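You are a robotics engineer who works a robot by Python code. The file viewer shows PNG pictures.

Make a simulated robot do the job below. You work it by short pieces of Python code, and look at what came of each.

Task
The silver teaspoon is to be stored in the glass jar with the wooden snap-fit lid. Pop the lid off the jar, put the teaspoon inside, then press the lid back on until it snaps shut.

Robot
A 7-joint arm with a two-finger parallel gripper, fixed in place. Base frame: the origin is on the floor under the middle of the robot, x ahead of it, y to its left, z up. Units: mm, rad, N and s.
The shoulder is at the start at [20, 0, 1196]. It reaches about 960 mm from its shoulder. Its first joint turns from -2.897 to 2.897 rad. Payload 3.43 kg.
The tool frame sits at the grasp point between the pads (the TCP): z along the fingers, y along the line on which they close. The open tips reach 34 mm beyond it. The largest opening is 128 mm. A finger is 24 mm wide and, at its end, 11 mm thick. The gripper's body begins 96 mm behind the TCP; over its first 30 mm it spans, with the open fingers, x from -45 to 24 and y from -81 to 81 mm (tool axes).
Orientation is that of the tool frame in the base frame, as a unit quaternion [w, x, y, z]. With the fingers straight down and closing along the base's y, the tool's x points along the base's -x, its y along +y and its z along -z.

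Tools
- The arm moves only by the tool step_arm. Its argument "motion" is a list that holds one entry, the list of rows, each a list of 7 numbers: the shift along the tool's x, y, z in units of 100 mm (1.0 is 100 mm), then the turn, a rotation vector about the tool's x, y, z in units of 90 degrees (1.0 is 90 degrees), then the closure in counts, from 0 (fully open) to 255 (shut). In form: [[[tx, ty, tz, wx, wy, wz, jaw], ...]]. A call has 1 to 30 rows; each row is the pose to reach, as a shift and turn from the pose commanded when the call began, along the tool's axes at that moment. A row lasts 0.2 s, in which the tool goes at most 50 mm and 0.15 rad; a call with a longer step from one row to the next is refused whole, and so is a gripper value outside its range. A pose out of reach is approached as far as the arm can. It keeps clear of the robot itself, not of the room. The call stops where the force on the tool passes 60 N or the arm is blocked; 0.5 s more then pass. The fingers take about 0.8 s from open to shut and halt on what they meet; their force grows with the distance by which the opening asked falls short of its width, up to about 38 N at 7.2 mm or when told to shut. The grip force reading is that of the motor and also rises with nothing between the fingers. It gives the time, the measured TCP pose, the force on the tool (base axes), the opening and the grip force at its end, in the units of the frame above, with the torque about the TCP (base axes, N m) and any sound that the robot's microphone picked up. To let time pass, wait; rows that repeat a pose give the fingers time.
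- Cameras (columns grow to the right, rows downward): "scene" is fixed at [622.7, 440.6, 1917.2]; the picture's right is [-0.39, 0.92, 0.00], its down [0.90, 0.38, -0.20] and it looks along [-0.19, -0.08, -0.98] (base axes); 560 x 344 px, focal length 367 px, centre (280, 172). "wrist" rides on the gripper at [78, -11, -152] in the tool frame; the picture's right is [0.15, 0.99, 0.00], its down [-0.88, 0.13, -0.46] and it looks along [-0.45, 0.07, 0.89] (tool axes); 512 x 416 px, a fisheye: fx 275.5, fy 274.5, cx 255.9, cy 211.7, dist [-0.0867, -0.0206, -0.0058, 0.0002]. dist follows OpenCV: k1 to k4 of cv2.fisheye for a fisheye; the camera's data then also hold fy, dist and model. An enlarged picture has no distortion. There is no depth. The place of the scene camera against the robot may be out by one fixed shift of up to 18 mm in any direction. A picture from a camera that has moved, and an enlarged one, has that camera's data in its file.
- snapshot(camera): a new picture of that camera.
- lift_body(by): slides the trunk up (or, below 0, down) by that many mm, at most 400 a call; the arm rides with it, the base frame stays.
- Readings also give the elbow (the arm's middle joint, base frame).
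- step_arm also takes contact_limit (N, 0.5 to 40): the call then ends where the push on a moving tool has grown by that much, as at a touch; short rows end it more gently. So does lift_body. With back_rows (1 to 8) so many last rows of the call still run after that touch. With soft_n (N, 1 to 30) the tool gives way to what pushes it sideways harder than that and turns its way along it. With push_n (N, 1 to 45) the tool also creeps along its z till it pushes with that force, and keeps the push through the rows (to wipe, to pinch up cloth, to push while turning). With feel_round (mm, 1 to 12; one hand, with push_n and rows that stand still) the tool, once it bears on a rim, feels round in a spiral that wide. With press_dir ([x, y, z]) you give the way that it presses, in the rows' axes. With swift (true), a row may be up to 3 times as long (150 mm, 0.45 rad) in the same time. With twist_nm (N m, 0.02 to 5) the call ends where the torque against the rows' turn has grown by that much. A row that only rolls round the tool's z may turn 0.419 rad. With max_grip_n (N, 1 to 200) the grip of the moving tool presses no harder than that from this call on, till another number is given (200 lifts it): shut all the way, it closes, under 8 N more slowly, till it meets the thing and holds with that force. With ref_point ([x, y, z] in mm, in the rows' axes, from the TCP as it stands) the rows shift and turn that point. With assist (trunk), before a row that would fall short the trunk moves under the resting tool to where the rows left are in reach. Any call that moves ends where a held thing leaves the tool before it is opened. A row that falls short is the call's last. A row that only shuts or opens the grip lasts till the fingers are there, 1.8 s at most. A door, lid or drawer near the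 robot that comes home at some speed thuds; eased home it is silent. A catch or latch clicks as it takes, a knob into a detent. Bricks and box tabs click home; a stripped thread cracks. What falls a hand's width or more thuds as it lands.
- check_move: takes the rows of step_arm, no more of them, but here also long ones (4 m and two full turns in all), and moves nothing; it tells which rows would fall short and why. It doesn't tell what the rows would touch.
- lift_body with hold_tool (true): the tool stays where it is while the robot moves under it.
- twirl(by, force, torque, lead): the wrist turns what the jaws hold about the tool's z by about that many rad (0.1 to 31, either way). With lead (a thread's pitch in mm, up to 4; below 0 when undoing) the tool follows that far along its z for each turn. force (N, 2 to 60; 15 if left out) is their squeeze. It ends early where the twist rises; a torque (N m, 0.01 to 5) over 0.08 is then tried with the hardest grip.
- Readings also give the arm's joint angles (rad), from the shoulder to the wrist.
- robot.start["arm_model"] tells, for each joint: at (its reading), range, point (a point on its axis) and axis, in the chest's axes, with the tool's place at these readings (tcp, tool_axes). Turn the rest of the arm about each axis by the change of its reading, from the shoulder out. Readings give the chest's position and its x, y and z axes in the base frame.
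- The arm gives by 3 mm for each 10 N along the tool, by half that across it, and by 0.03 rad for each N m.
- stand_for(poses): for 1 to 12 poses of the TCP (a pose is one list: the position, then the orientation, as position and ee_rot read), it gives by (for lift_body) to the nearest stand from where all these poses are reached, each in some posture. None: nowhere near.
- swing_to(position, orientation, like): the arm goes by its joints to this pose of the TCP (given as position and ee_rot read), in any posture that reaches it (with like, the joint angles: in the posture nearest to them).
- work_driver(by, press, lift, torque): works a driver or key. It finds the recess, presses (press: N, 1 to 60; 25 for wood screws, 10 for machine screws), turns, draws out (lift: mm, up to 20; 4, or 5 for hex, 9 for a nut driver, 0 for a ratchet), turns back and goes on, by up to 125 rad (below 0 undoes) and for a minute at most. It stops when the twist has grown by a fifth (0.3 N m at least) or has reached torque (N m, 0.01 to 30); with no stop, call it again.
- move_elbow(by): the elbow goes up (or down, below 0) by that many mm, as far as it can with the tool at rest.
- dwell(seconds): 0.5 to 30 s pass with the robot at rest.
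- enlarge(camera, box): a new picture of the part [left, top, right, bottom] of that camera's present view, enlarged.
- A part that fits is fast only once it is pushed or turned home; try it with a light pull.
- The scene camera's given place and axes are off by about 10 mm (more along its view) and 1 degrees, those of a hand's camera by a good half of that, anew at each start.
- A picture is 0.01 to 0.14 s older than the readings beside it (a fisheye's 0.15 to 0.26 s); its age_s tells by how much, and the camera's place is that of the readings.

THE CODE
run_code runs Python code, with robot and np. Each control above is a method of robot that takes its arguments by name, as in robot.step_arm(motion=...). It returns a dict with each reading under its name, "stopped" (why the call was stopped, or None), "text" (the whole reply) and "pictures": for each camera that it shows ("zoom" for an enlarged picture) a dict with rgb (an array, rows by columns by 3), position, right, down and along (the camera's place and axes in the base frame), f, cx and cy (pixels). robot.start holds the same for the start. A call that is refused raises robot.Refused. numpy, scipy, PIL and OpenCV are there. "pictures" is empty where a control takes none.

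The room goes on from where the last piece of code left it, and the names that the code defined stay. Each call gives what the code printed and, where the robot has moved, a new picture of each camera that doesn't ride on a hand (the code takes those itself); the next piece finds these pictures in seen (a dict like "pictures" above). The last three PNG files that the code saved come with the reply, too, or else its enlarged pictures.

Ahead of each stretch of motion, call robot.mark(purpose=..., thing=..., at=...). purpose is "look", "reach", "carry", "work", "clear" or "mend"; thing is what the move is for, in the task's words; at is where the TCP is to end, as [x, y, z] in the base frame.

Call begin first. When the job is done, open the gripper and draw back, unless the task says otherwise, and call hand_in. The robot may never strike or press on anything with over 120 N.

Request:
begin()

```text
The code runs in /workdir/runs/start0.
t: 0.0
position: [313.7, 261.7, 1379.8]
ee_rot: [0.0, 0.0, 1.0, -0.001]
wrist_force: [-0.2, 0.0, 0.0]
wrist_torque: [-0.02, -0.02, -0.02]
gripper_width: 128.1
grip_force: 0.0
joint angles: [-0.826, 0.038, -0.101, 1.419, 0.003, 1.684, 0.724]
elbow: [58.0, 34.2, 1554.7]
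trunk travel left (down, up): [-259.0, 65.0]
chest position: [-1.1, -0.2, 1196.3]
chest axes: [[1.0, -0.0002, 0.0], [0.0002, 1.0, 0.0], [0.0, 0.0, 1.0]]
at 0 s; pictures: scene
```

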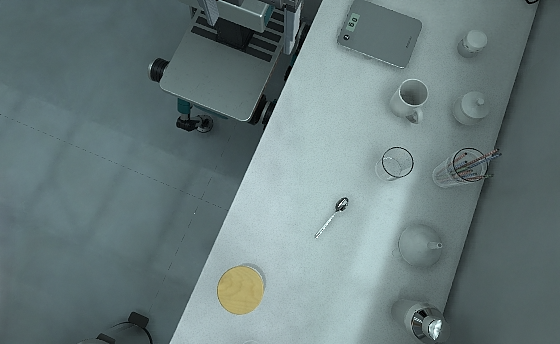

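```python
from PIL import Image
print(robot.start.keys())
print(robot.start['arm_model'])
for k,p in robot.start['pictures'].items():
    print(k,{a:b for a,b in p.items() if a!='rgb'})
def save(p,name,scale=1):
    im=Image.fromarray(np.asarray(p['rgb']).astype(np.uint8))
    if scale!=1: im=im.resize((int(im.width*scale),int(im.height*scale)),Image.LANCZOS)
    im.save(name)
r=robot.snapshot(camera='scene'); S0=r['pictures']['scene']; save(S0,'s0.png',2.5)
r=robot.snapshot(camera='wrist'); W0=r['pictures']['wrist']; save(W0,'w0.png',2)
print({a:b for a,b in W0.items() if a!='rgb'})
r=robot.enlarge(camera='scene',box=[190,240,300,344]); Z1=r['pictures']['zoom']; save(Z1,'z1.png')
print({a:b for a,b in Z1.items() if a!='rgb'}, Z1['rgb'].shape)
```

```text
dict_keys(['stopped', 'text', 't', 'position', 'ee_rot', 'wrist_force', 'wrist_torque', 'gripper_width', 'grip_force', 'joint angles', 'elbow', 'trunk travel left (down, up)', 'chest position', 'chest axes', 'pictures', 'arm_model'])
{'at': [-0.82537, 0.0377, -0.10088, 1.41948, 0.00367, 1.68442, 0.72518], 'range': [[-2.86234, 2.86234], [-1.46608, 2.05949], [-2.56563, 2.56563], [0.03491, 2.56563], [-2.86234, 2.86234], [-2.00713, 2.00713], [-3.00197, 3.00197]], 'point': [[20.0, 0.0, -150.0], [20.0, 0.0, 0.0], [22.8, 3.0, 107.9], [56.1, 33.8, 358.4], [136.3, 105.0, 406.9], [313.2, 261.8, 433.9], [313.3, 261.8, 363.9]], 'axis': [[0.0, 0.0, -1.0], [-0.7349, 0.6782, 0.0], [0.0255, 0.0277, 0.9993], [-0.6628, 0.7487, -0.0038], [0.7436, 0.6589, 0.1135], [-0.6632, 0.7485, -0.0001], [0.0001, 0.0, -1.0]], 'slides': [False, False, False, False, False, False, False], 'tcp': [313.3, 261.8, 182.9], 'tool_axes': [[-1.0, 0.0001, -0.0001], [0.0001, 1.0, 0.0], [0.0001, 0.0, -1.0]]}
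scene {'position': array([ 622.7,  440.6, 1917.2]), 'right': array([-0.3912,  0.9203,  0.    ]), 'down': array([ 0.9009,  0.3829, -0.2041]), 'along': array([-0.1879, -0.0798, -0.9789]), 'f': 366.9, 'cx': 280.0, 'cy': 172.0, 'age_s': 0.099}
wrist {'position': array([ 237.6,  252. , 1531.5]), 'right': array([-0.1463,  0.9893, -0.0017]), 'down': array([0.8804, 0.131 , 0.4557]), 'along': array([ 0.4511,  0.0651, -0.8901]), 'f': 275.5, 'cx': 255.9, 'cy': 211.7, 'fy': 274.5, 'dist': array([-0.0867, -0.0206, -0.0058,  0.0002]), 'model': 'fisheye', 'age_s': 0.219}
{'position': array([ 237.6,  252. , 1531.5]), 'right': array([-0.1463,  0.9893, -0.0017]), 'down': array([0.8804, 0.131 , 0.4557]), 'along': array([ 0.4511,  0.0651, -0.8901]), 'f': 275.5, 'cx': 255.9, 'cy': 211.7, 'fy': 274.5, 'dist': array([-0.0867, -0.0206, -0.0058,  0.0002]), 'model': 'fisheye', 'age_s': 0.219}
{'position': array([ 622.7,  440.6, 1917.2]), 'right': array([-0.3912,  0.9203,  0.    ]), 'down': array([ 0.9009,  0.3829, -0.2041]), 'along': array([-0.1879, -0.0798, -0.9789]), 'f': 1213.7, 'cx': 395.8, 'cy': -224.9, 'age_s': 0.099} (344, 560, 3)
at 0 s; pictures: s0.png, w0.png, z1.png
```

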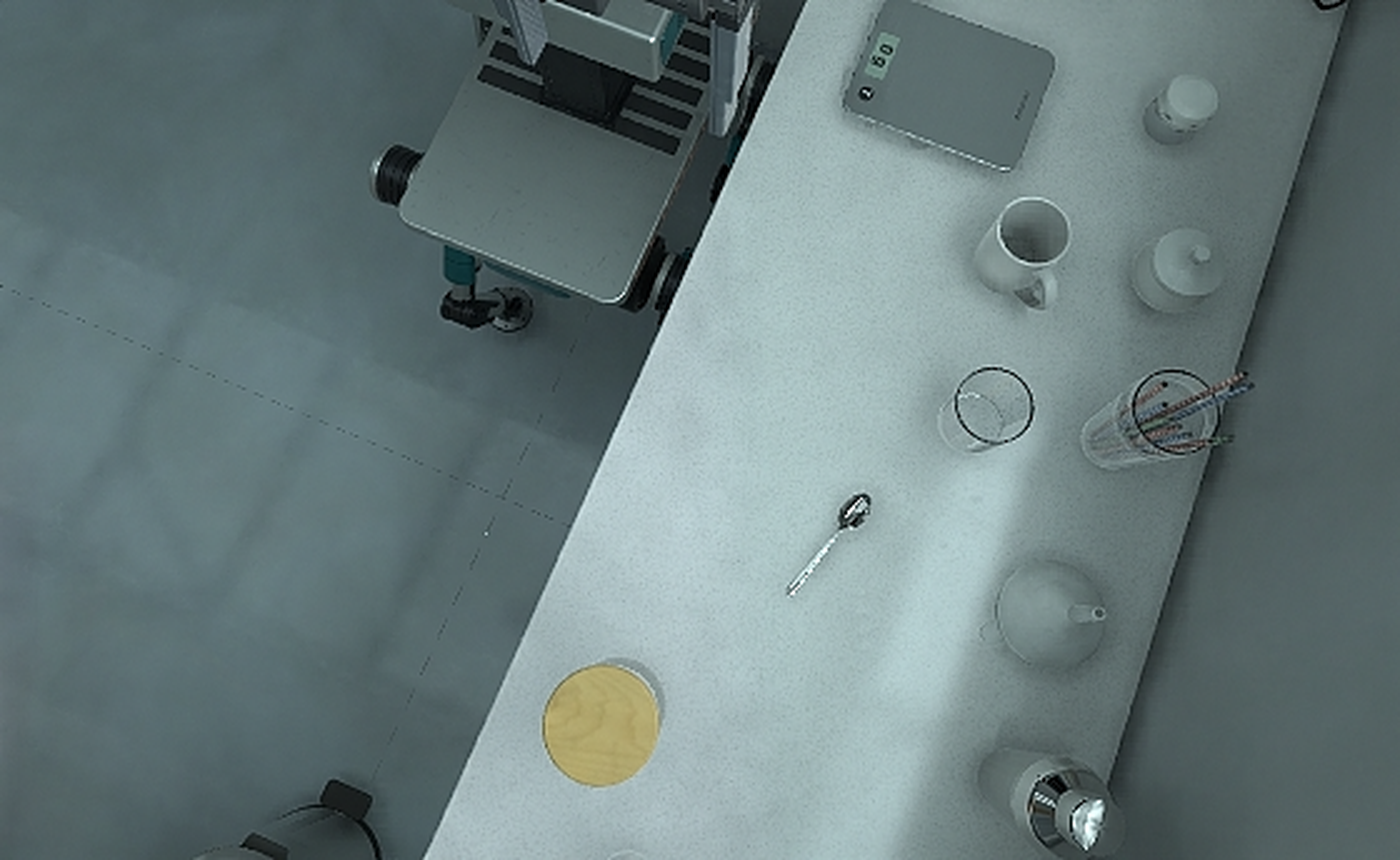

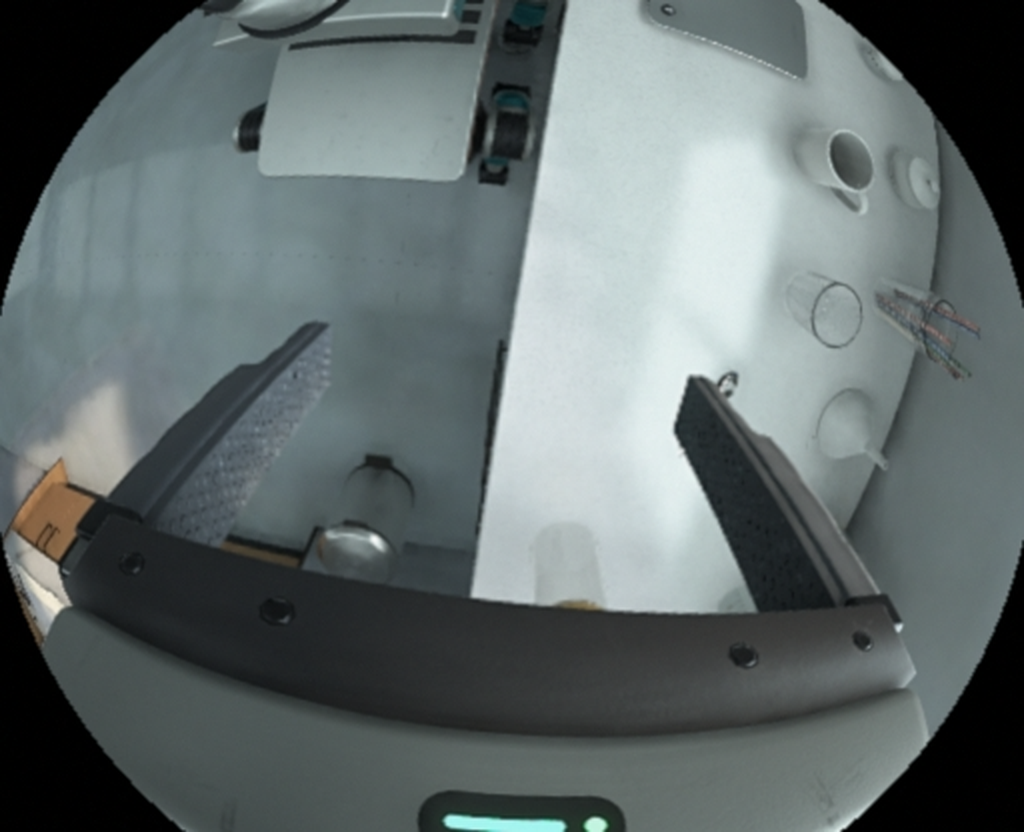

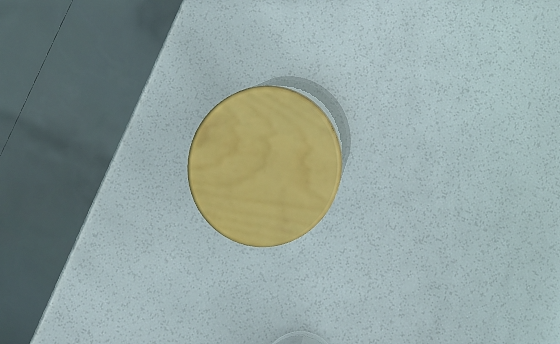

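```python
import cv2
from scipy.spatial.transform import Rotation as Rot
def ray(p,u,v):
    if p.get('model')=='fisheye':
        K=np.array([[p['f'],0,p['cx']],[0,p['fy'],p['cy']],[0,0,1.]])
        xy=cv2.fisheye.undistortPoints(np.array([[[u,v]]],float),K,np.array(p['dist'],float))[0,0]
    else:
        xy=np.array([(u-p['cx'])/p['f'],(v-p['cy'])/p.get('fy',p['f'])])
    d=xy[0]*np.array(p['right'])+xy[1]*np.array(p['down'])+np.array(p['along'])
    return np.array(p['position'],float),d/np.linalg.norm(d)
def proj(p,X):
    X=np.atleast_2d(X)-np.array(p['position'])
    c=np.stack([X@np.array(p['right']),X@np.array(p['down']),X@np.array(p['along'])],1)
    if p.get('model')=='fisheye':
        r=np.hypot(c[:,0],c[:,1]); th=np.arctan2(r,c[:,2]); k=p['dist']
        td=th*(1+k[0]*th**2+k[1]*th**4+k[2]*th**6+k[3]*th**8)
        s=td/np.maximum(r,1e-9)
        return np.stack([p['cx']+p['f']*c[:,0]*s,p['cy']+p['fy']*c[:,1]*s],1)
    return np.stack([p['cx']+p['f']*c[:,0]/c[:,2],p['cy']+p.get('fy',p['f'])*c[:,1]/c[:,2]],1)
def atz(p,u,v,z):
    o,d=ray(p,u,v); return o+d*(z-o[2])/d[2]
def tri(*rs):
    A=np.zeros((3,3));b=np.zeros(3)
    for o,d in rs:
        M=np.eye(3)-np.outer(d,d);A+=M;b+=M@o
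    X=np.linalg.solve(A,b)
    return X,[round(float(np.linalg.norm(np.cross(X-o,d))),1) for o,d in rs]
def zoom(cam,box,name=None,scale=1):
    p=robot.enlarge(camera=cam,box=list(box))['pictures']['zoom']
    if name: save(p,name,scale)
    return p
np.set_printoptions(precision=3,suppress=True)
print('spoon bowl',tri(ray(S0,855/2.5,510/2.5),ray(W0,728/2,384/2)))
print('scale button',tri(ray(S0,866/2.5,93/2.5),ray(W0,668/2,9/2)))
print('mug top',tri(ray(S0,1034/2.5,231/2.5),ray(W0,851/2,160/2)))
print('glass top',tri(ray(S0,994/2.5,405/2.5),ray(W0,836/2,314/2)))
print('funnel top',tri(ray(S0,1099/2.5,613/2.5),ray(W0,884/2,465/2)))
Z2=zoom('scene',[290,190,380,246],'z2.png',2)
Z3=zoom('wrist',[240,245,330,315],'z3.png',2)
Z4=zoom('wrist',[320,130,450,240],'z4.png',2)
print({a:b for a,b in Z3.items() if a!='rgb'}, Z3['rgb'].shape)
```

```text
spoon bowl (array([447.003, 551.765, 935.541]), [4.6, 4.6])
scale button (array([ -3.115, 385.604, 963.639]), [3.7, 3.7])
mug top (array([ 119.982,  605.739, 1027.409]), [2.1, 2.1])
glass top (array([ 307.619,  632.052, 1015.213]), [2.5, 2.5])
funnel top (array([ 470.312,  778.502, 1052.033]), [1.4, 1.4])
{'position': array([ 237.6,  252. , 1531.5]), 'right': array([-0.146,  0.989, -0.002]), 'down': array([0.88 , 0.131, 0.456]), 'along': array([ 0.451,  0.065, -0.89 ]), 'f': 1426.7, 'cx': 88.0, 'cy': -127.8, 'age_s': 0.219} (512, 512, 3)
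at 0 s; pictures: z2.png, z3.png, z4.png
```

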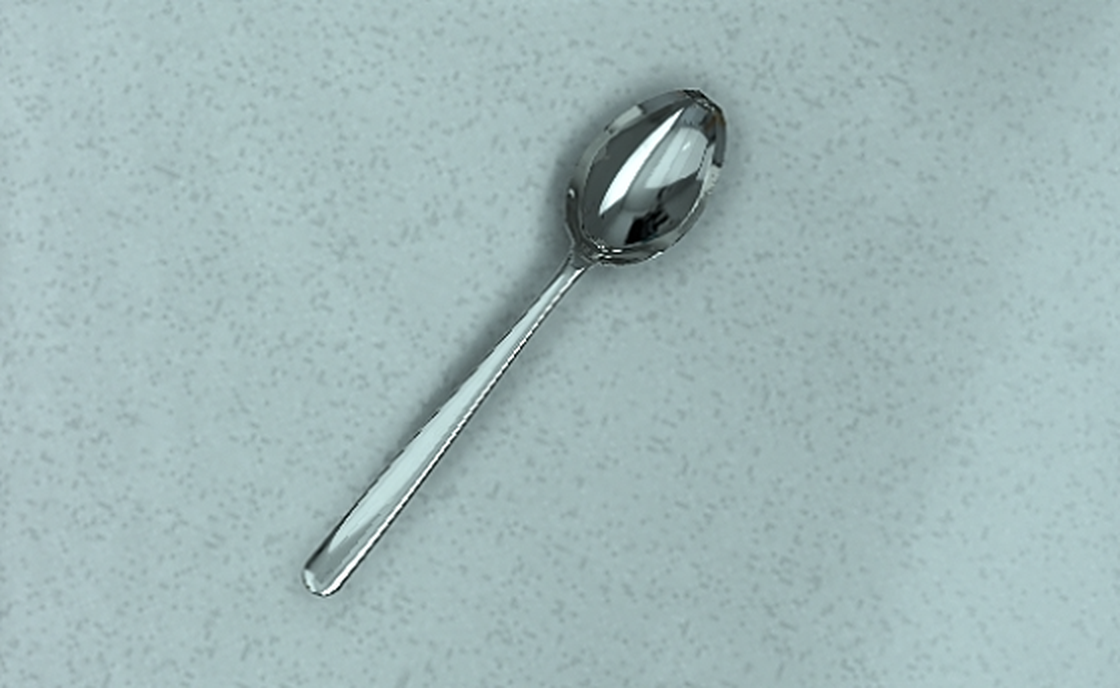

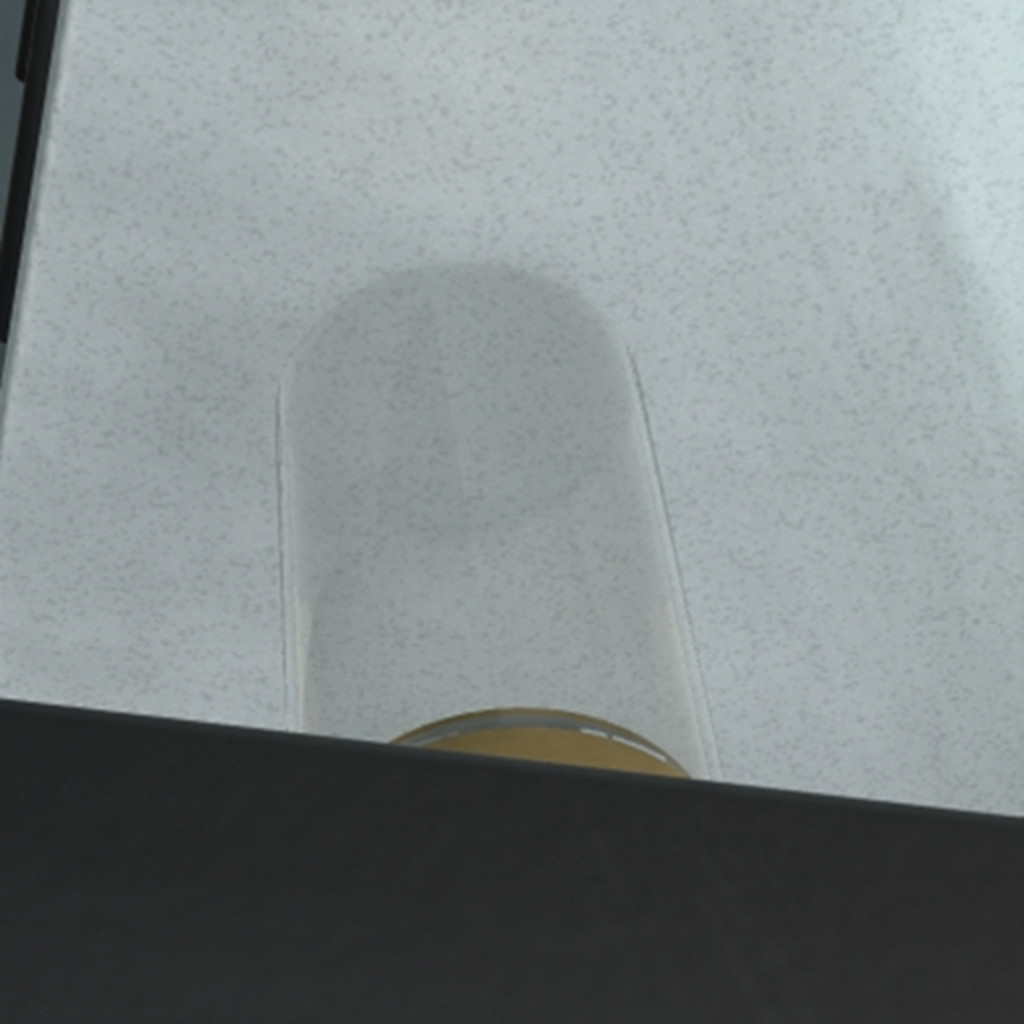

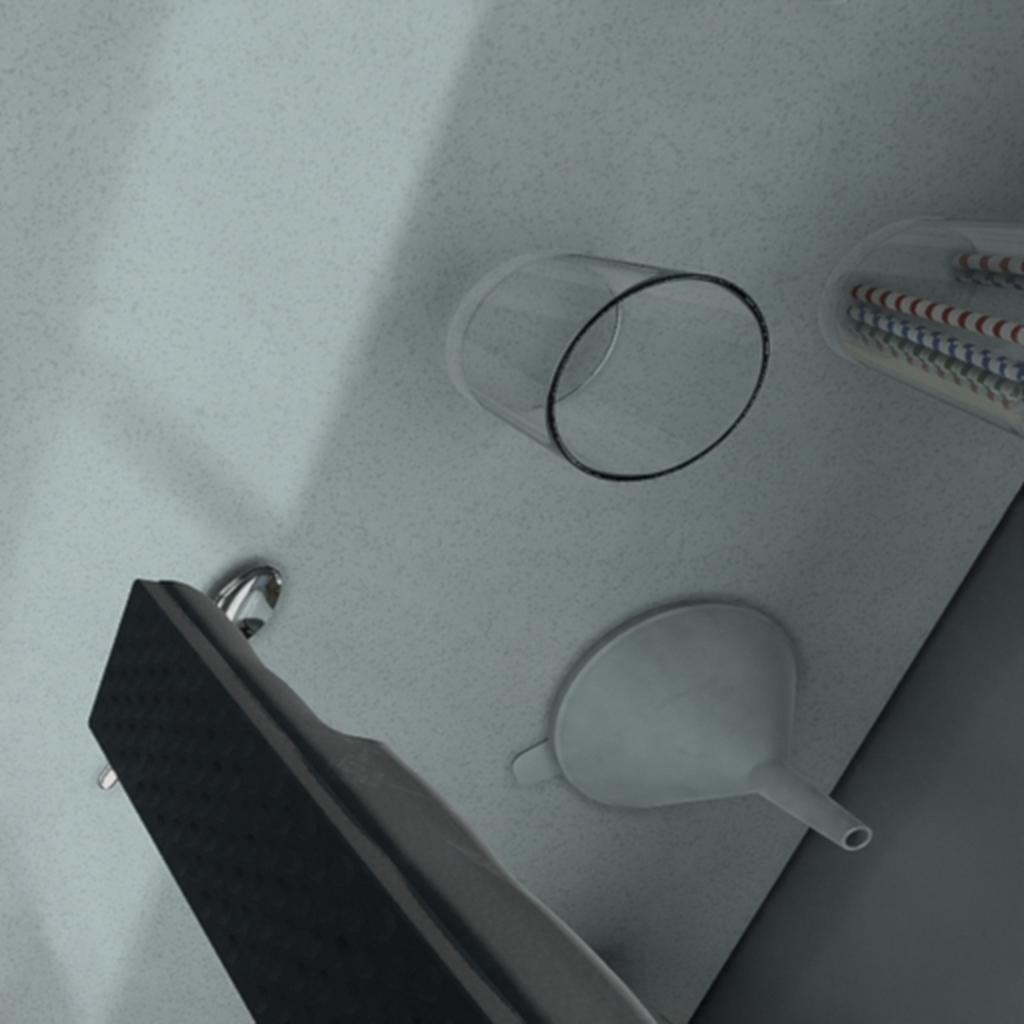

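```python
from scipy.optimize import least_squares
print('handle end',tri(ray(Z2,313/2,595/2),ray(Z4,102/2,789/2)))
print('bowl tip',tri(ray(Z2,706/2,95/2),ray(Z4,274/2,567/2)))
Z5=zoom('scene',[212,258,272,320],'z5.png',2)
def lidmask(p):
    im=np.asarray(p['rgb']).astype(int)
    m=((im[...,0]-im[...,2])>15).astype(np.uint8)
    return m
def contour(m):
    cs,_=cv2.findContours(m,cv2.RETR_EXTERNAL,cv2.CHAIN_APPROX_NONE)
    return max(cs,key=len)[:,0,:].astype(float)
def fitcirc(P):
    A=np.c_[2*P[:,0],2*P[:,1],np.ones(len(P))];b=(P[:,:2]**2).sum(1)
    s=np.linalg.lstsq(A,b,rcond=None)[0];r=np.sqrt(s[2]+s[0]**2+s[1]**2)
    return s[:2],r,np.std(np.hypot(P[:,0]-s[0],P[:,1]-s[1]))
c=contour(lidmask(Z5))
for z in (1060,1080,1100,1120,1140):
    print(z,fitcirc(np.array([atz(Z5,u,v,z) for u,v in c])))
base=[(283,395),(300,340),(350,293),(410,268),(470,262),(530,272),(590,305),(625,350)]
for z in (920,930,940):
    print(z,fitcirc(np.array([atz(Z3,u/2,v/2,z) for u,v in base])))
for z in (1060,1080,1100,1120,1140):
    print(z,atz(Z3,525/2,708/2,z),atz(Z3,525/2,727/2,z))
Z6=zoom('wrist',[262,285,306,315],'z6.png',2)
Z7=zoom('scene',[170,300,330,344],'z7.png',2)
```

```text
handle end (array([560.796, 518.114, 928.525]), [2.9, 2.9])
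bowl tip (array([427.548, 556.47 , 940.671]), [3.7, 3.7])
1060 (array([740.793, 394.558]), np.float64(52.04225159833391), np.float64(0.21114877552714528))
1080 (array([738.037, 395.632]), np.float64(50.8280133435824), np.float64(0.20622229919660362))
1100 (array([735.282, 396.706]), np.float64(49.61377508883331), np.float64(0.20129582286606662))
1120 (array([732.527, 397.78 ]), np.float64(48.39953683409044), np.float64(0.1963693465355237))
1140 (array([729.772, 398.855]), np.float64(47.18529857935335), np.float64(0.19144287020498413))
920 (array([736.125, 402.117]), np.float64(47.976118236973505), np.float64(0.2437360019619419))
930 (array([727.972, 399.662]), np.float64(47.19155375231538), np.float64(0.23975013112037152))
940 (array([719.82 , 397.207]), np.float64(46.406989267674106), np.float64(0.23576426027878608))
1060 [ 705.324  399.478 1060.   ] [ 711.028  400.649 1060.   ]
1080 [ 685.484  393.223 1080.   ] [ 690.946  394.344 1080.   ]
1100 [ 665.644  386.967 1100.   ] [ 670.865  388.039 1100.   ]
1120 [ 645.804  380.711 1120.   ] [ 650.783  381.733 1120.   ]
1140 [ 625.965  374.456 1140.   ] [ 630.701  375.428 1140.   ]
at 0 s; pictures: z5.png, z6.png, z7.png
```

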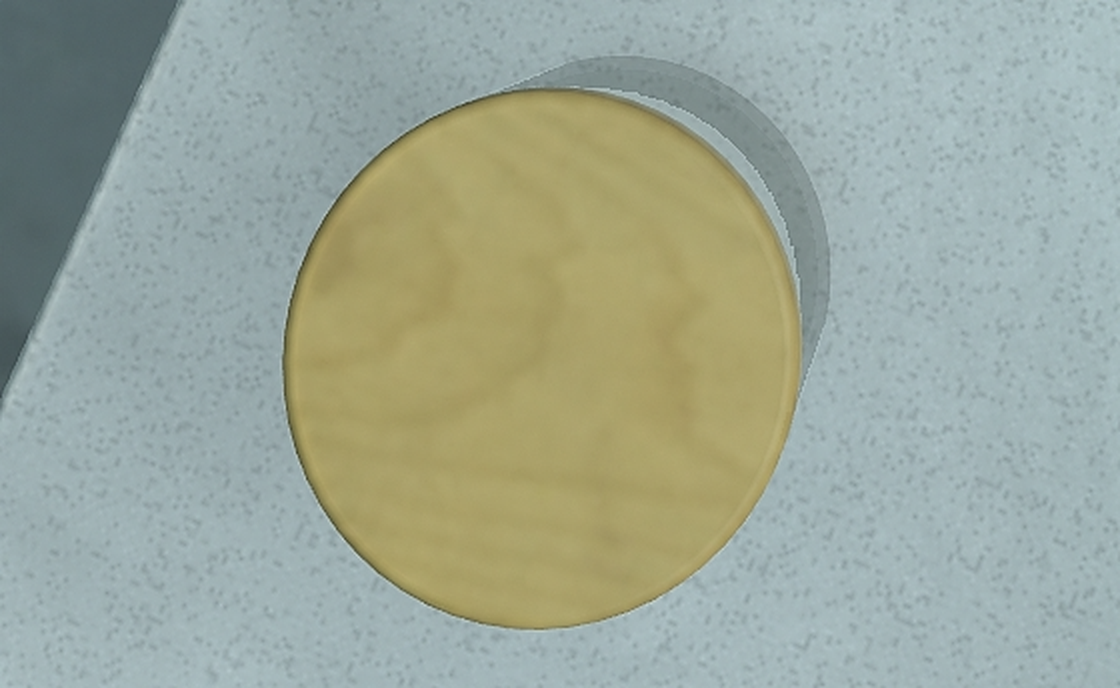

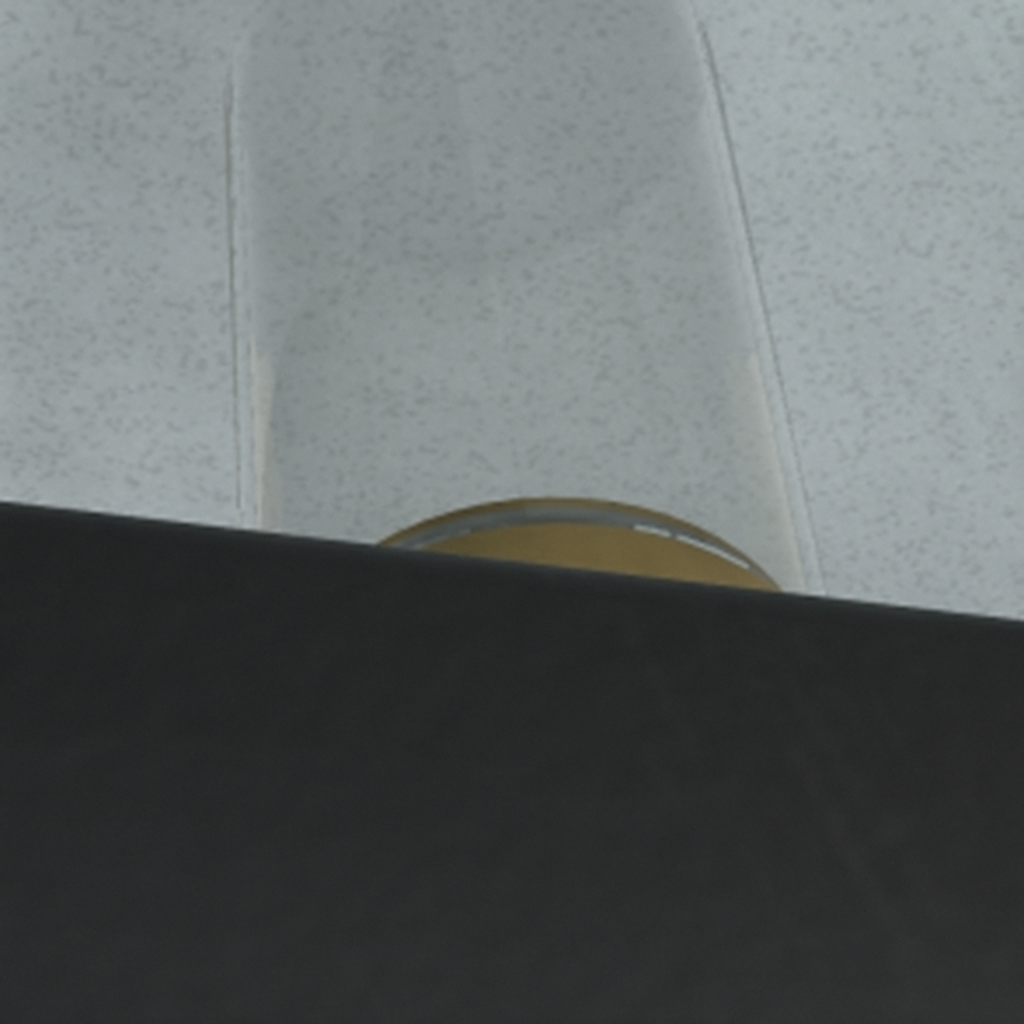

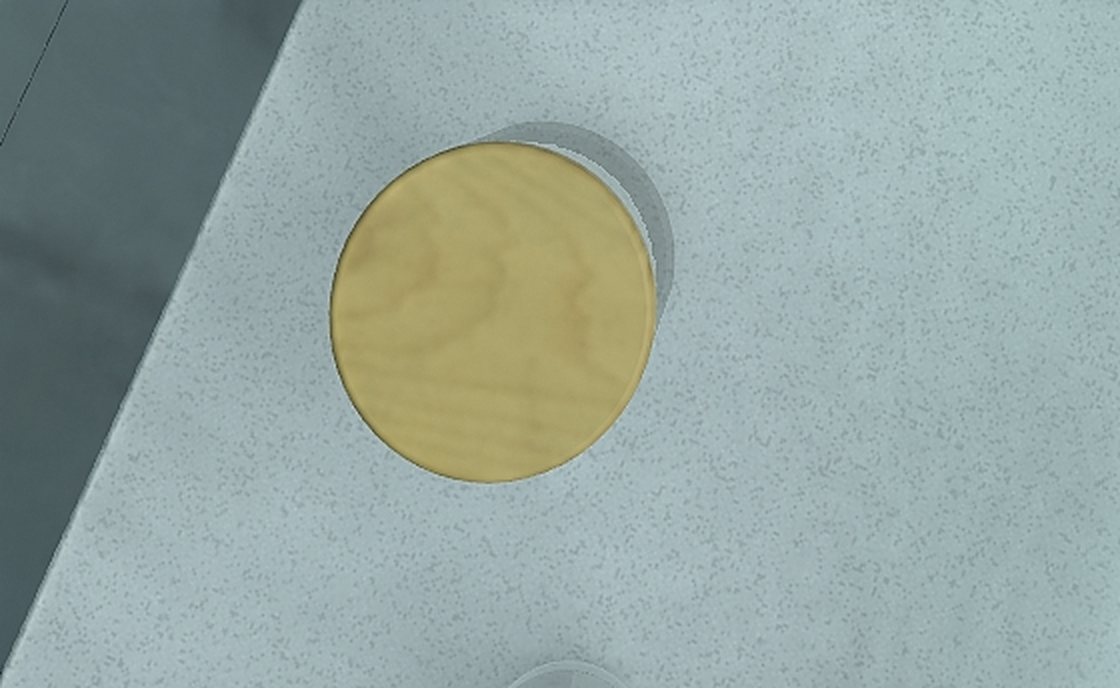

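```python
def Rq(q): return Rot.from_quat([q[1],q[2],q[3],q[0]])
def qR(R):
    q=R.as_quat(); return [float(q[3]),float(q[0]),float(q[1]),float(q[2])]
def ori(yaw,tilt,side=0):
    # fingers lean by tilt towards heading yaw; side: lean towards the heading's left
    R0=Rot.from_matrix(np.diag([-1.,1,-1]))
    return Rot.from_euler('z',yaw,degrees=True)*Rot.from_euler('x',side,degrees=True)*Rot.from_euler('y',-tilt,degrees=True)*R0
cmd={'p':np.array(robot.start['position'],float),'R':Rq(robot.start['ee_rot']),'j':0}
def row(p,R,j):
    d=cmd['R'].inv().apply(np.array(p)-cmd['p'])/100
    w=(cmd['R'].inv()*R).as_rotvec()/(np.pi/2)
    return [float(x) for x in (*d,*w)]+[int(round(j))]
print('edge',atz(S0,805/2.5,0,930),atz(S0,425/2.5,858/2.5,930))
for t in (25,30,35,40,45):
    R=ori(29,t); p=np.array([730,398,1090.])-R.apply([0,0,22])
    print(t,robot.check_move(motion=[[row(p,R,0)]])['text'])
for t,s in ((0,0),(0,5),(5,5),(10,5),(10,0),(15,0),(20,0),(25,0),(15,3),(0,10),(5,8)):
    R=ori(-16,t,s); p=np.array([548,522,931.])-R.apply([0,0,34])
    print(t,s,robot.check_move(motion=[[row(p,R,0)]])['text'], robot.stand_for(poses=[list(map(float,p))+qR(R)])['text'])
Z8=zoom('scene',[170,0,330,90],'z8.png',2)
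```

```text
edge [-109.431  268.524  930.   ] [944.149 277.881 930.   ]
25 every row is in reach
30 every row is in reach
35 every row is in reach
40 every row is in reach
45 every row is in reach
0 0 would fall short: row 1 (row 1: the arm is stretched; short by 47.0 mm and 0.017 rad; no clear posture reaches the last pose from here; it does with the tool turned by [0.506, -0.14, 0.0] rad about the base axes; with assist the robot looks for a place from which the rows are in reach) by: None
0 5 would fall short: row 1 (row 1: the arm is stretched; short by 13.0 mm and 0.0 rad; no clear posture reaches the last pose from here; it does with the tool turned by [0.122, -0.227, -0.017] rad about the base axes; with assist the robot looks for a place from which the rows are in reach) by: None
5 5 every row is in reach by: None
10 5 every row is in reach by: None
10 0 would fall short: row 1 (row 1: the arm is stretched; short by 10.0 mm and 0.0 rad; no clear posture reaches the last pose from here; it does with the tool turned by [0.244, -0.07, 0.052] rad about the base axes; with assist the robot looks for a place from which the rows are in reach) by: None
15 0 every row is in reach by: None
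20 0 every row is in reach by: None
25 0 every row is in reach by: None
15 3 every row is in reach by: None
0 10 every row is in reach by: None
5 8 every row is in reach by: None
at 0 s; pictures: scene, z8.png
```

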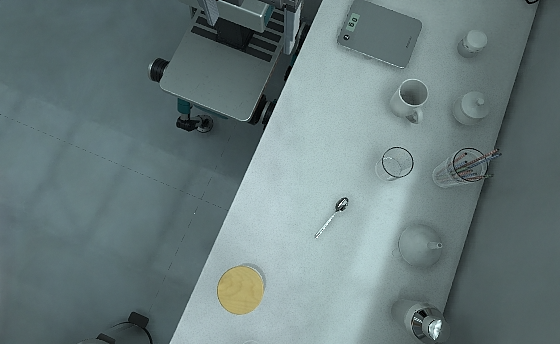

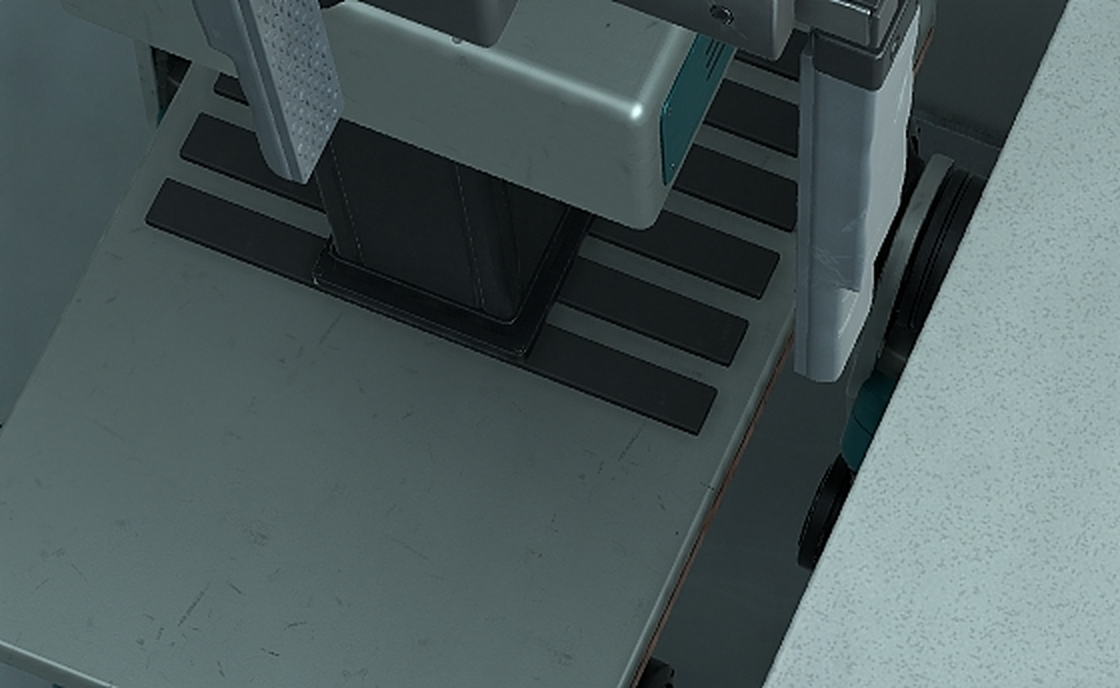

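```python
from scipy.spatial.transform import Slerp
from scipy.ndimage import gaussian_filter1d
def plan(wps,vmax=38,wmax=0.12,blend=0,nmin=3):
    # wps: list of (p,R,jaw); smooth path from the commanded pose with eased ends
    P=[cmd['p']]+[np.array(w[0],float) for w in wps];Rs=[cmd['R']]+[w[1] for w in wps];J=[cmd['j']]+[w[2] for w in wps]
    c=[0]
    for i in range(1,len(P)):
        c.append(c[-1]+max(np.linalg.norm(P[i]-P[i-1])/vmax,(Rs[i-1].inv()*Rs[i]).magnitude()/wmax,1e-3))
    c=np.array(c);N=600;s=np.linspace(0,c[-1],N)
    X=np.stack([np.interp(s,c,np.array(P)[:,k]) for k in range(3)],1)
    W=(Rs[0].inv()*Slerp(c,Rot.concatenate(Rs))(s)).as_rotvec()
    A=np.c_[X,W]
    if blend>0:
        sg=blend/c[-1]*N;pad=min(int(4*sg)+1,N-1)
        B=np.r_[2*A[0]-A[pad:0:-1],A,2*A[-1]-A[-2:-pad-2:-1]]
        A=gaussian_filter1d(B,sg,axis=0)[pad:pad+N]
    n=max(nmin,int(np.ceil(c[-1]+2)))
    v=np.array([min(1,(i+1)/3,(n-i)/3) for i in range(n)]);u=np.cumsum(v)/v.sum()*c[-1]
    out=[]
    for t in u:
        a=np.array([np.interp(t,s,A[:,k]) for k in range(6)])
        out.append((a[:3],Rs[0]*Rot.from_rotvec(a[3:]),np.interp(t,c,J)))
    out[-1]=(P[-1],Rs[-1],J[-1])
    return out
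def run(poses,quiet=False,**kw):
    global last
    rows=[row(*x) for x in poses]
    r=robot.step_arm(motion=[rows],**kw);last=r
    if r['stopped'] or any(k in kw for k in ('push_n','soft_n')):
        cmd['p']=np.array(r['position'],float);cmd['R']=Rq(r['ee_rot'])
    else:
        cmd['p']=np.array(poses[-1][0],float);cmd['R']=poses[-1][1]
    cmd['j']=poses[-1][2]
    if not quiet: print(r['text'])
    print('  cmd',cmd['p'],'err',np.array(r['position'])-cmd['p'],'rot err',(Rq(r['ee_rot'])*cmd['R'].inv()).as_rotvec())
    return r
def chk(poses): return robot.check_move(motion=[[row(*x) for x in poses]])['text']
# keep some sharp views from the start pose for later triangulation
A0=[zoom('wrist',b) for b in ([265,150,345,230],[255,215,345,300],[280,70,370,160])]
SA=[zoom('scene',[x,y,x+94,y+58]) for x,y in ((220,200),(280,250),(250,150),(290,190),(200,250),(340,230),(260,286))]
YAW=29;RL=ori(YAW,45)
JC=np.array([730,398.])
pg=np.array([*JC,1095])-RL.apply([0,0,22])
pre=pg-RL.apply([0,0,85])
robot.mark(purpose='reach',thing='wooden lid',at=[float(x) for x in pg])
ps=plan([(pre,RL,0)]);print(len(ps),chk(ps))
r=run(ps)
W1=robot.snapshot(camera='wrist')['pictures']['wrist'];save(W1,'w1.png',2);R1=r
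```

```text
14 every row is in reach
t: 3.4
position: [664.0, 361.3, 1170.0]
ee_rot: [0.371, -0.23, 0.894, 0.096]
wrist_force: [-0.8, -0.2, 0.7]
wrist_torque: [0.01, 0.01, -0.02]
gripper_width: 128.1
grip_force: 0.0
joint angles: [-0.508, 0.595, 0.007, 1.447, -0.033, 0.312, 0.038]
elbow: [220.5, 113.1, 1475.0]
joints allow a turn about the tool's z of: [3.84, -3.84]
trunk travel left (down, up): [-259.0, 65.0]
chest position: [-1.1, -0.3, 1196.3]
chest axes: [[1.0, 0.0, 0.0], [0.0, 1.0, 0.0001], [0.0, -0.0001, 1.0]]
  cmd [ 663.826  361.319 1170.66 ] err [ 0.174 -0.019 -0.66 ] rot err [ 0.002 -0.001 -0.002]
at 3 s; pictures: scene, w1.png
```

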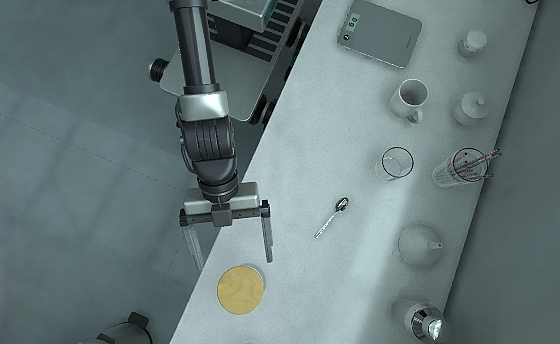

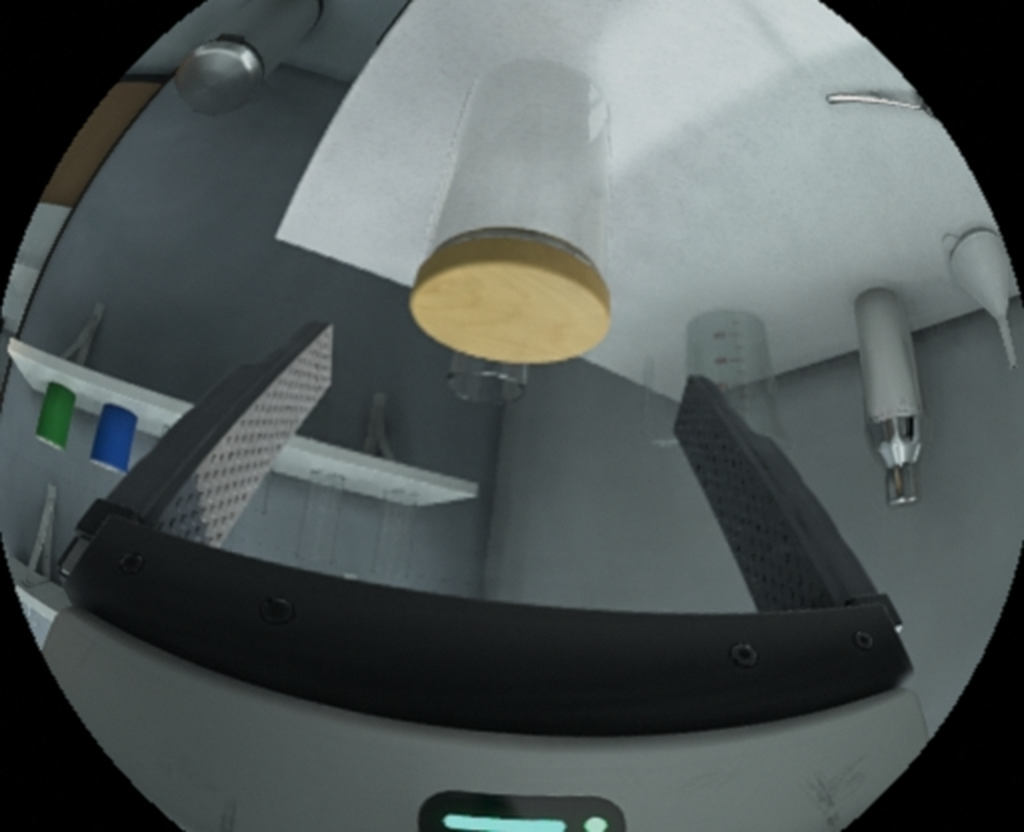

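```python
B1=zoom('wrist',[195,85,315,205],'b1.png',2)
B2=zoom('wrist',[145,100,365,300],'b2.png',2)
B3=zoom('scene',[165,225,315,320],'b3.png',2)
B4=zoom('wrist',[200,15,320,135]);B5=zoom('wrist',[400,20,470,80])
print({a:b for a,b in B1.items() if a!='rgb'})
def tool2base(r,X): return np.array(r['position'])+Rq(r['ee_rot']).apply(X)
tips=np.array([[12,-64,34],[-12,-64,34],[12,64,34],[-12,64,34.]])
print(proj(B2,tool2base(R1,tips))*2)
print(proj(B3,tool2base(R1,tips))*2)
for r_,w_ in ((robot.start,W0),(R1,W1)):
    Ri=Rq(r_['ee_rot']).inv()
    print(Ri.apply(w_['position']-np.array(r_['position'])),Ri.apply(w_['right']),Ri.apply(w_['down']),Ri.apply(w_['along']))
```

```text
{'position': array([ 527.5,  272.4, 1222.7]), 'right': array([-0.566,  0.818, -0.102]), 'down': array([0.199, 0.256, 0.946]), 'along': array([ 0.8  ,  0.515, -0.307]), 'f': 1028.4, 'cx': 260.1, 'cy': 537.2, 'age_s': 0.225}
[[170.723 377.898]
 [170.562 502.224]
 [876.487 476.278]
 [840.011 590.656]]
[[319.155 274.35 ]
 [310.873 339.245]
 [766.208 227.376]
 [770.087 290.773]]
[  76.1    -10.003 -151.68 ] [ 0.146  0.989 -0.   ] [-0.88   0.13  -0.456] [-0.451  0.067  0.89 ]
[  77.364  -11.869 -152.272] [0.145 0.989 0.001] [-0.88   0.129 -0.457] [-0.453  0.065  0.889]
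at 3 s; pictures: b1.png, b2.png, b3.png
```

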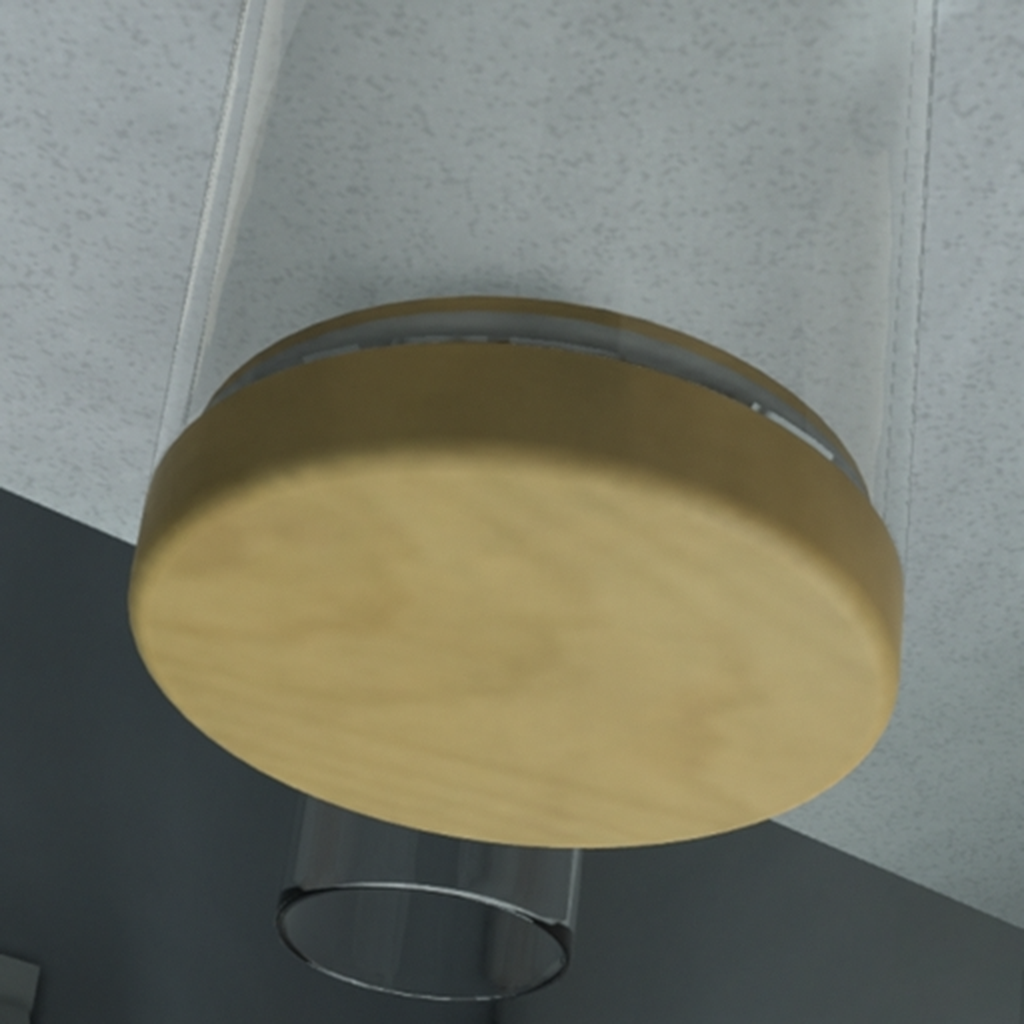

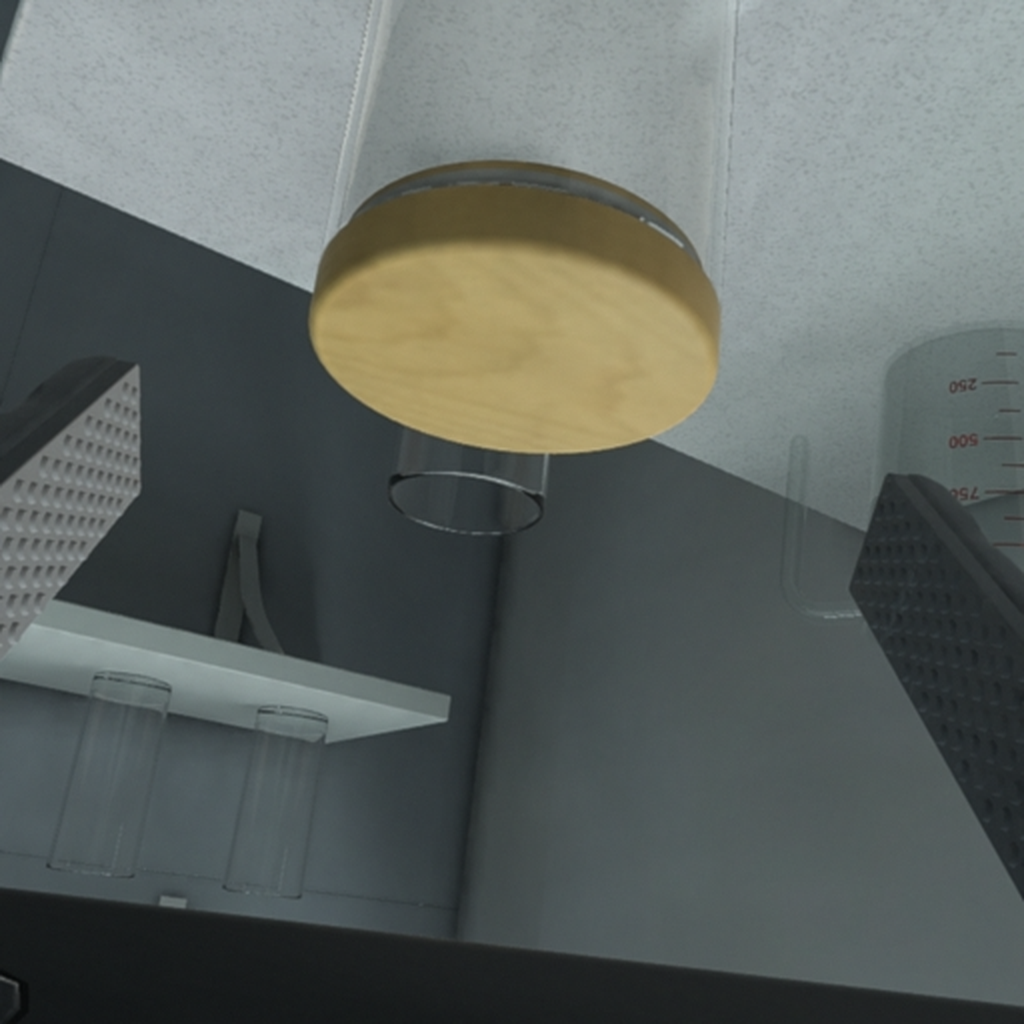

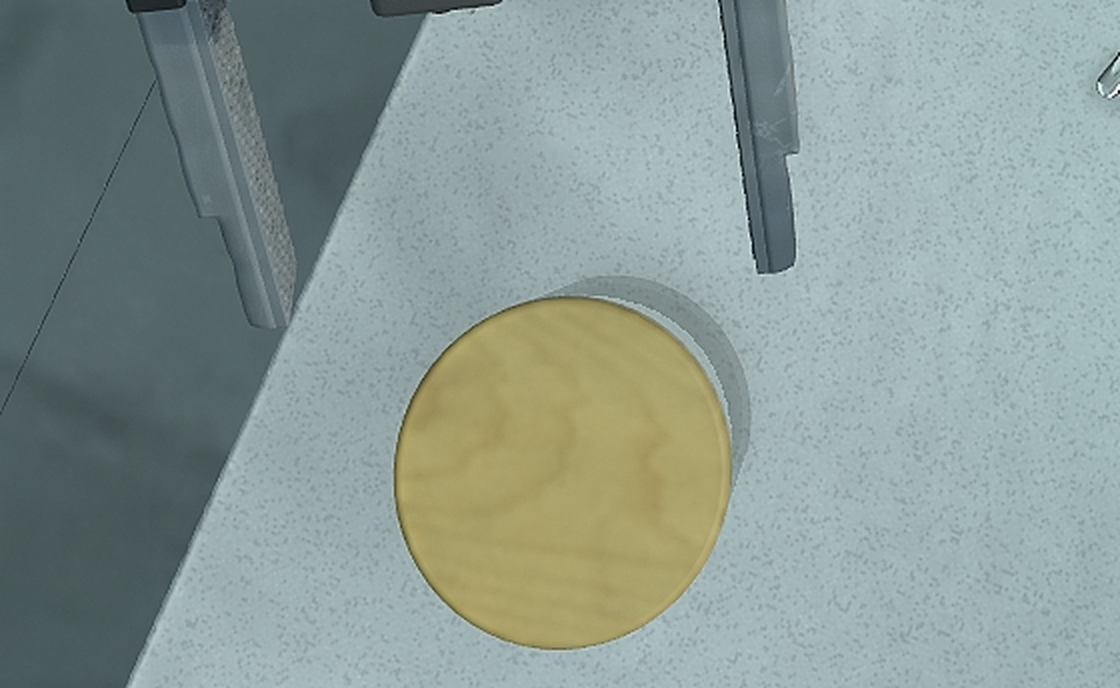

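```python
A1=[zoom('wrist',b) for b in ([300,10,380,90],[320,50,400,130],[160,30,240,110],[370,40,440,110],[290,0,350,50])]
def rect(p,x0,y0,n,res,z):
    xs=x0+res*(np.arange(n)-(n-1)/2);ys=y0+res*(np.arange(n)-(n-1)/2)
    X,Y=np.meshgrid(xs,ys);uv=proj(p,np.c_[X.ravel(),Y.ravel(),np.full(X.size,z)]).reshape(n,n,2).astype(np.float32)-0.5
    g=cv2.cvtColor(np.asarray(p['rgb']).astype(np.uint8),cv2.COLOR_RGB2GRAY).astype(np.float32)
    h,w=g.shape;ok=(uv[...,0]>0)&(uv[...,0]<w-1)&(uv[...,1]>0)&(uv[...,1]<h-1)
    im=cv2.remap(g,uv[...,0],uv[...,1],cv2.INTER_CUBIC,borderMode=cv2.BORDER_REPLICATE)
    im=np.clip(cv2.GaussianBlur(im,(0,0),1.0)-cv2.GaussianBlur(im,(0,0),4),-8,8)*ok
    return im.astype(np.float32),ok.mean()
def match(pw,ps_list,z=930,res=0.5,n=80,srch=50,step=30,thr=0.3):
    out=[]
    for x in np.arange(200,1000,step):
        for y in np.arange(300,760,step):
            uv=proj(pw,[x,y,z])[0]
            if not(20<uv[0]<490 and 20<uv[1]<490): continue
            T,o=rect(pw,x,y,n,res,z)
            if o<0.99: continue
            best=None
            for ps in ps_list:
                us=proj(ps,[x,y,z])[0];h,w=ps['rgb'].shape[:2]
                if not(30<us[0]<w-30 and 30<us[1]<h-30): continue
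                I,o=rect(ps,x,y,n+2*srch,res,z)
                m=cv2.matchTemplate(I,T,cv2.TM_CCOEFF_NORMED);_,mx,_,l=cv2.minMaxLoc(m)
                if mx>thr and (best is None or mx>best[0]):
                    d=(np.array(l)-srch)*res
                    best=(mx,pw,uv,ps,proj(ps,[x+d[0],y+d[1],z])[0],(x,y),d)
            if best: out.append(best)
    return out
SA+= [zoom('scene',[x,y,x+94,y+58]) for x,y in ((310,286),(260,225),(300,260))]
M0=sum([match(p,SA) for p in A0+[Z3,Z4]],[])
M1=sum([match(p,SA) for p in A1+[B4,B5]],[])
for M in (M0,M1):
    print(len(M))
    for m in M[::max(1,len(M)//25)]: print(round(m[0],2),m[5],m[6])
F1=zoom('wrist',[150,152,190,202],'f1.png',2);F2=zoom('wrist',[325,180,365,222],'f2.png',2)
F3=zoom('scene',[188,245,282,285],'f3.png',2)
```

```text
157
0.89 (np.int64(380), np.int64(420)) [ 5.5 -6. ]
0.93 (np.int64(410), np.int64(450)) [ 5.5 -5.5]
0.93 (np.int64(440), np.int64(480)) [ 5.5 -5. ]
0.92 (np.int64(470), np.int64(480)) [ 5.5 -5. ]
0.85 (np.int64(530), np.int64(390)) [ 7.  -4.5]
0.89 (np.int64(560), np.int64(360)) [ 7.  -4.5]
0.9 (np.int64(590), np.int64(330)) [ 7.5 -4.5]
0.88 (np.int64(590), np.int64(510)) [ 5.5 -4. ]
0.87 (np.int64(620), np.int64(480)) [ 6. -4.]
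0.86 (np.int64(650), np.int64(450)) [ 6.5 -4. ]
0.51 (np.int64(680), np.int64(420)) [ 6.5 -3.5]
0.87 (np.int64(710), np.int64(480)) [ 6.  -3.5]
0.89 (np.int64(740), np.int64(510)) [ 5.5 -3. ]
0.86 (np.int64(770), np.int64(570)) [ 5. -3.]
0.91 (np.int64(350), np.int64(450)) [ 5. -6.]
0.91 (np.int64(650), np.int64(330)) [ 8. -4.]
0.85 (np.int64(650), np.int64(510)) [ 5.5 -3.5]
0.84 (np.int64(680), np.int64(480)) [ 6. -3.]
0.86 (np.int64(710), np.int64(510)) [ 6. -3.]
0.66 (np.int64(770), np.int64(480)) [ 6.5 -2.5]
0.85 (np.int64(800), np.int64(540)) [ 5.5 -2. ]
0.83 (np.int64(380), np.int64(510)) [ 4.5 -5.5]
0.37 (np.int64(440), np.int64(540)) [  4.5 -10. ]
0.87 (np.int64(470), np.int64(660)) [ 3.5 -5. ]
0.62 (np.int64(500), np.int64(720)) [ 2.5 -6.5]
0.36 (np.int64(590), np.int64(540)) [ 5. -4.]
0.33 (np.int64(650), np.int64(600)) [ 4.5 -3.5]
121
0.67 (np.int64(590), np.int64(420)) [7. 6.]
0.64 (np.int64(620), np.int64(420)) [8.5 6.5]
0.75 (np.int64(620), np.int64(540)) [ 8.  10.5]
0.65 (np.int64(650), np.int64(450)) [9.5 7.5]
0.32 (np.int64(680), np.int64(420)) [22.  -0.5]
0.72 (np.int64(620), np.int64(510)) [8.  9.5]
0.77 (np.int64(650), np.int64(510)) [9.  9.5]
0.78 (np.int64(650), np.int64(630)) [ 8.5 12.5]
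0.75 (np.int64(680), np.int64(570)) [10. 11.]
0.73 (np.int64(710), np.int64(510)) [11.5  9.5]
0.79 (np.int64(710), np.int64(630)) [10.5 12.5]
0.44 (np.int64(800), np.int64(330)) [17.   2.5]
0.78 (np.int64(530), np.int64(600)) [ 4.  12.5]
0.72 (np.int64(560), np.int64(570)) [ 5.  11.5]
0.72 (np.int64(560), np.int64(690)) [ 5.  14.5]
0.77 (np.int64(590), np.int64(540)) [ 6.5 10.5]
0.74 (np.int64(590), np.int64(660)) [ 6.  13.5]
0.81 (np.int64(620), np.int64(600)) [ 7.5 12. ]
0.65 (np.int64(620), np.int64(390)) [8.5 5. ]
0.68 (np.int64(650), np.int64(420)) [9.5 6.5]
0.31 (np.int64(710), np.int64(420)) [18.5 -4. ]
0.49 (np.int64(770), np.int64(480)) [14.  8.]
0.44 (np.int64(800), np.int64(330)) [16.5  2.5]
0.32 (np.int64(440), np.int64(570)) [2.5 2.5]
0.64 (np.int64(470), np.int64(510)) [1.5 9.5]
0.6 (np.int64(470), np.int64(660)) [ 2.  13.5]
0.31 (np.int64(500), np.int64(510)) [3. 9.]
0.76 (np.int64(500), np.int64(630)) [ 3. 13.]
0.62 (np.int64(530), np.int64(480)) [4.5 8.5]
0.76 (np.int64(530), np.int64(600)) [ 4. 12.]
0.7 (np.int64(560), np.int64(570)) [ 5.5 11. ]
at 3 s; pictures: f1.png, f2.png, f3.png
```

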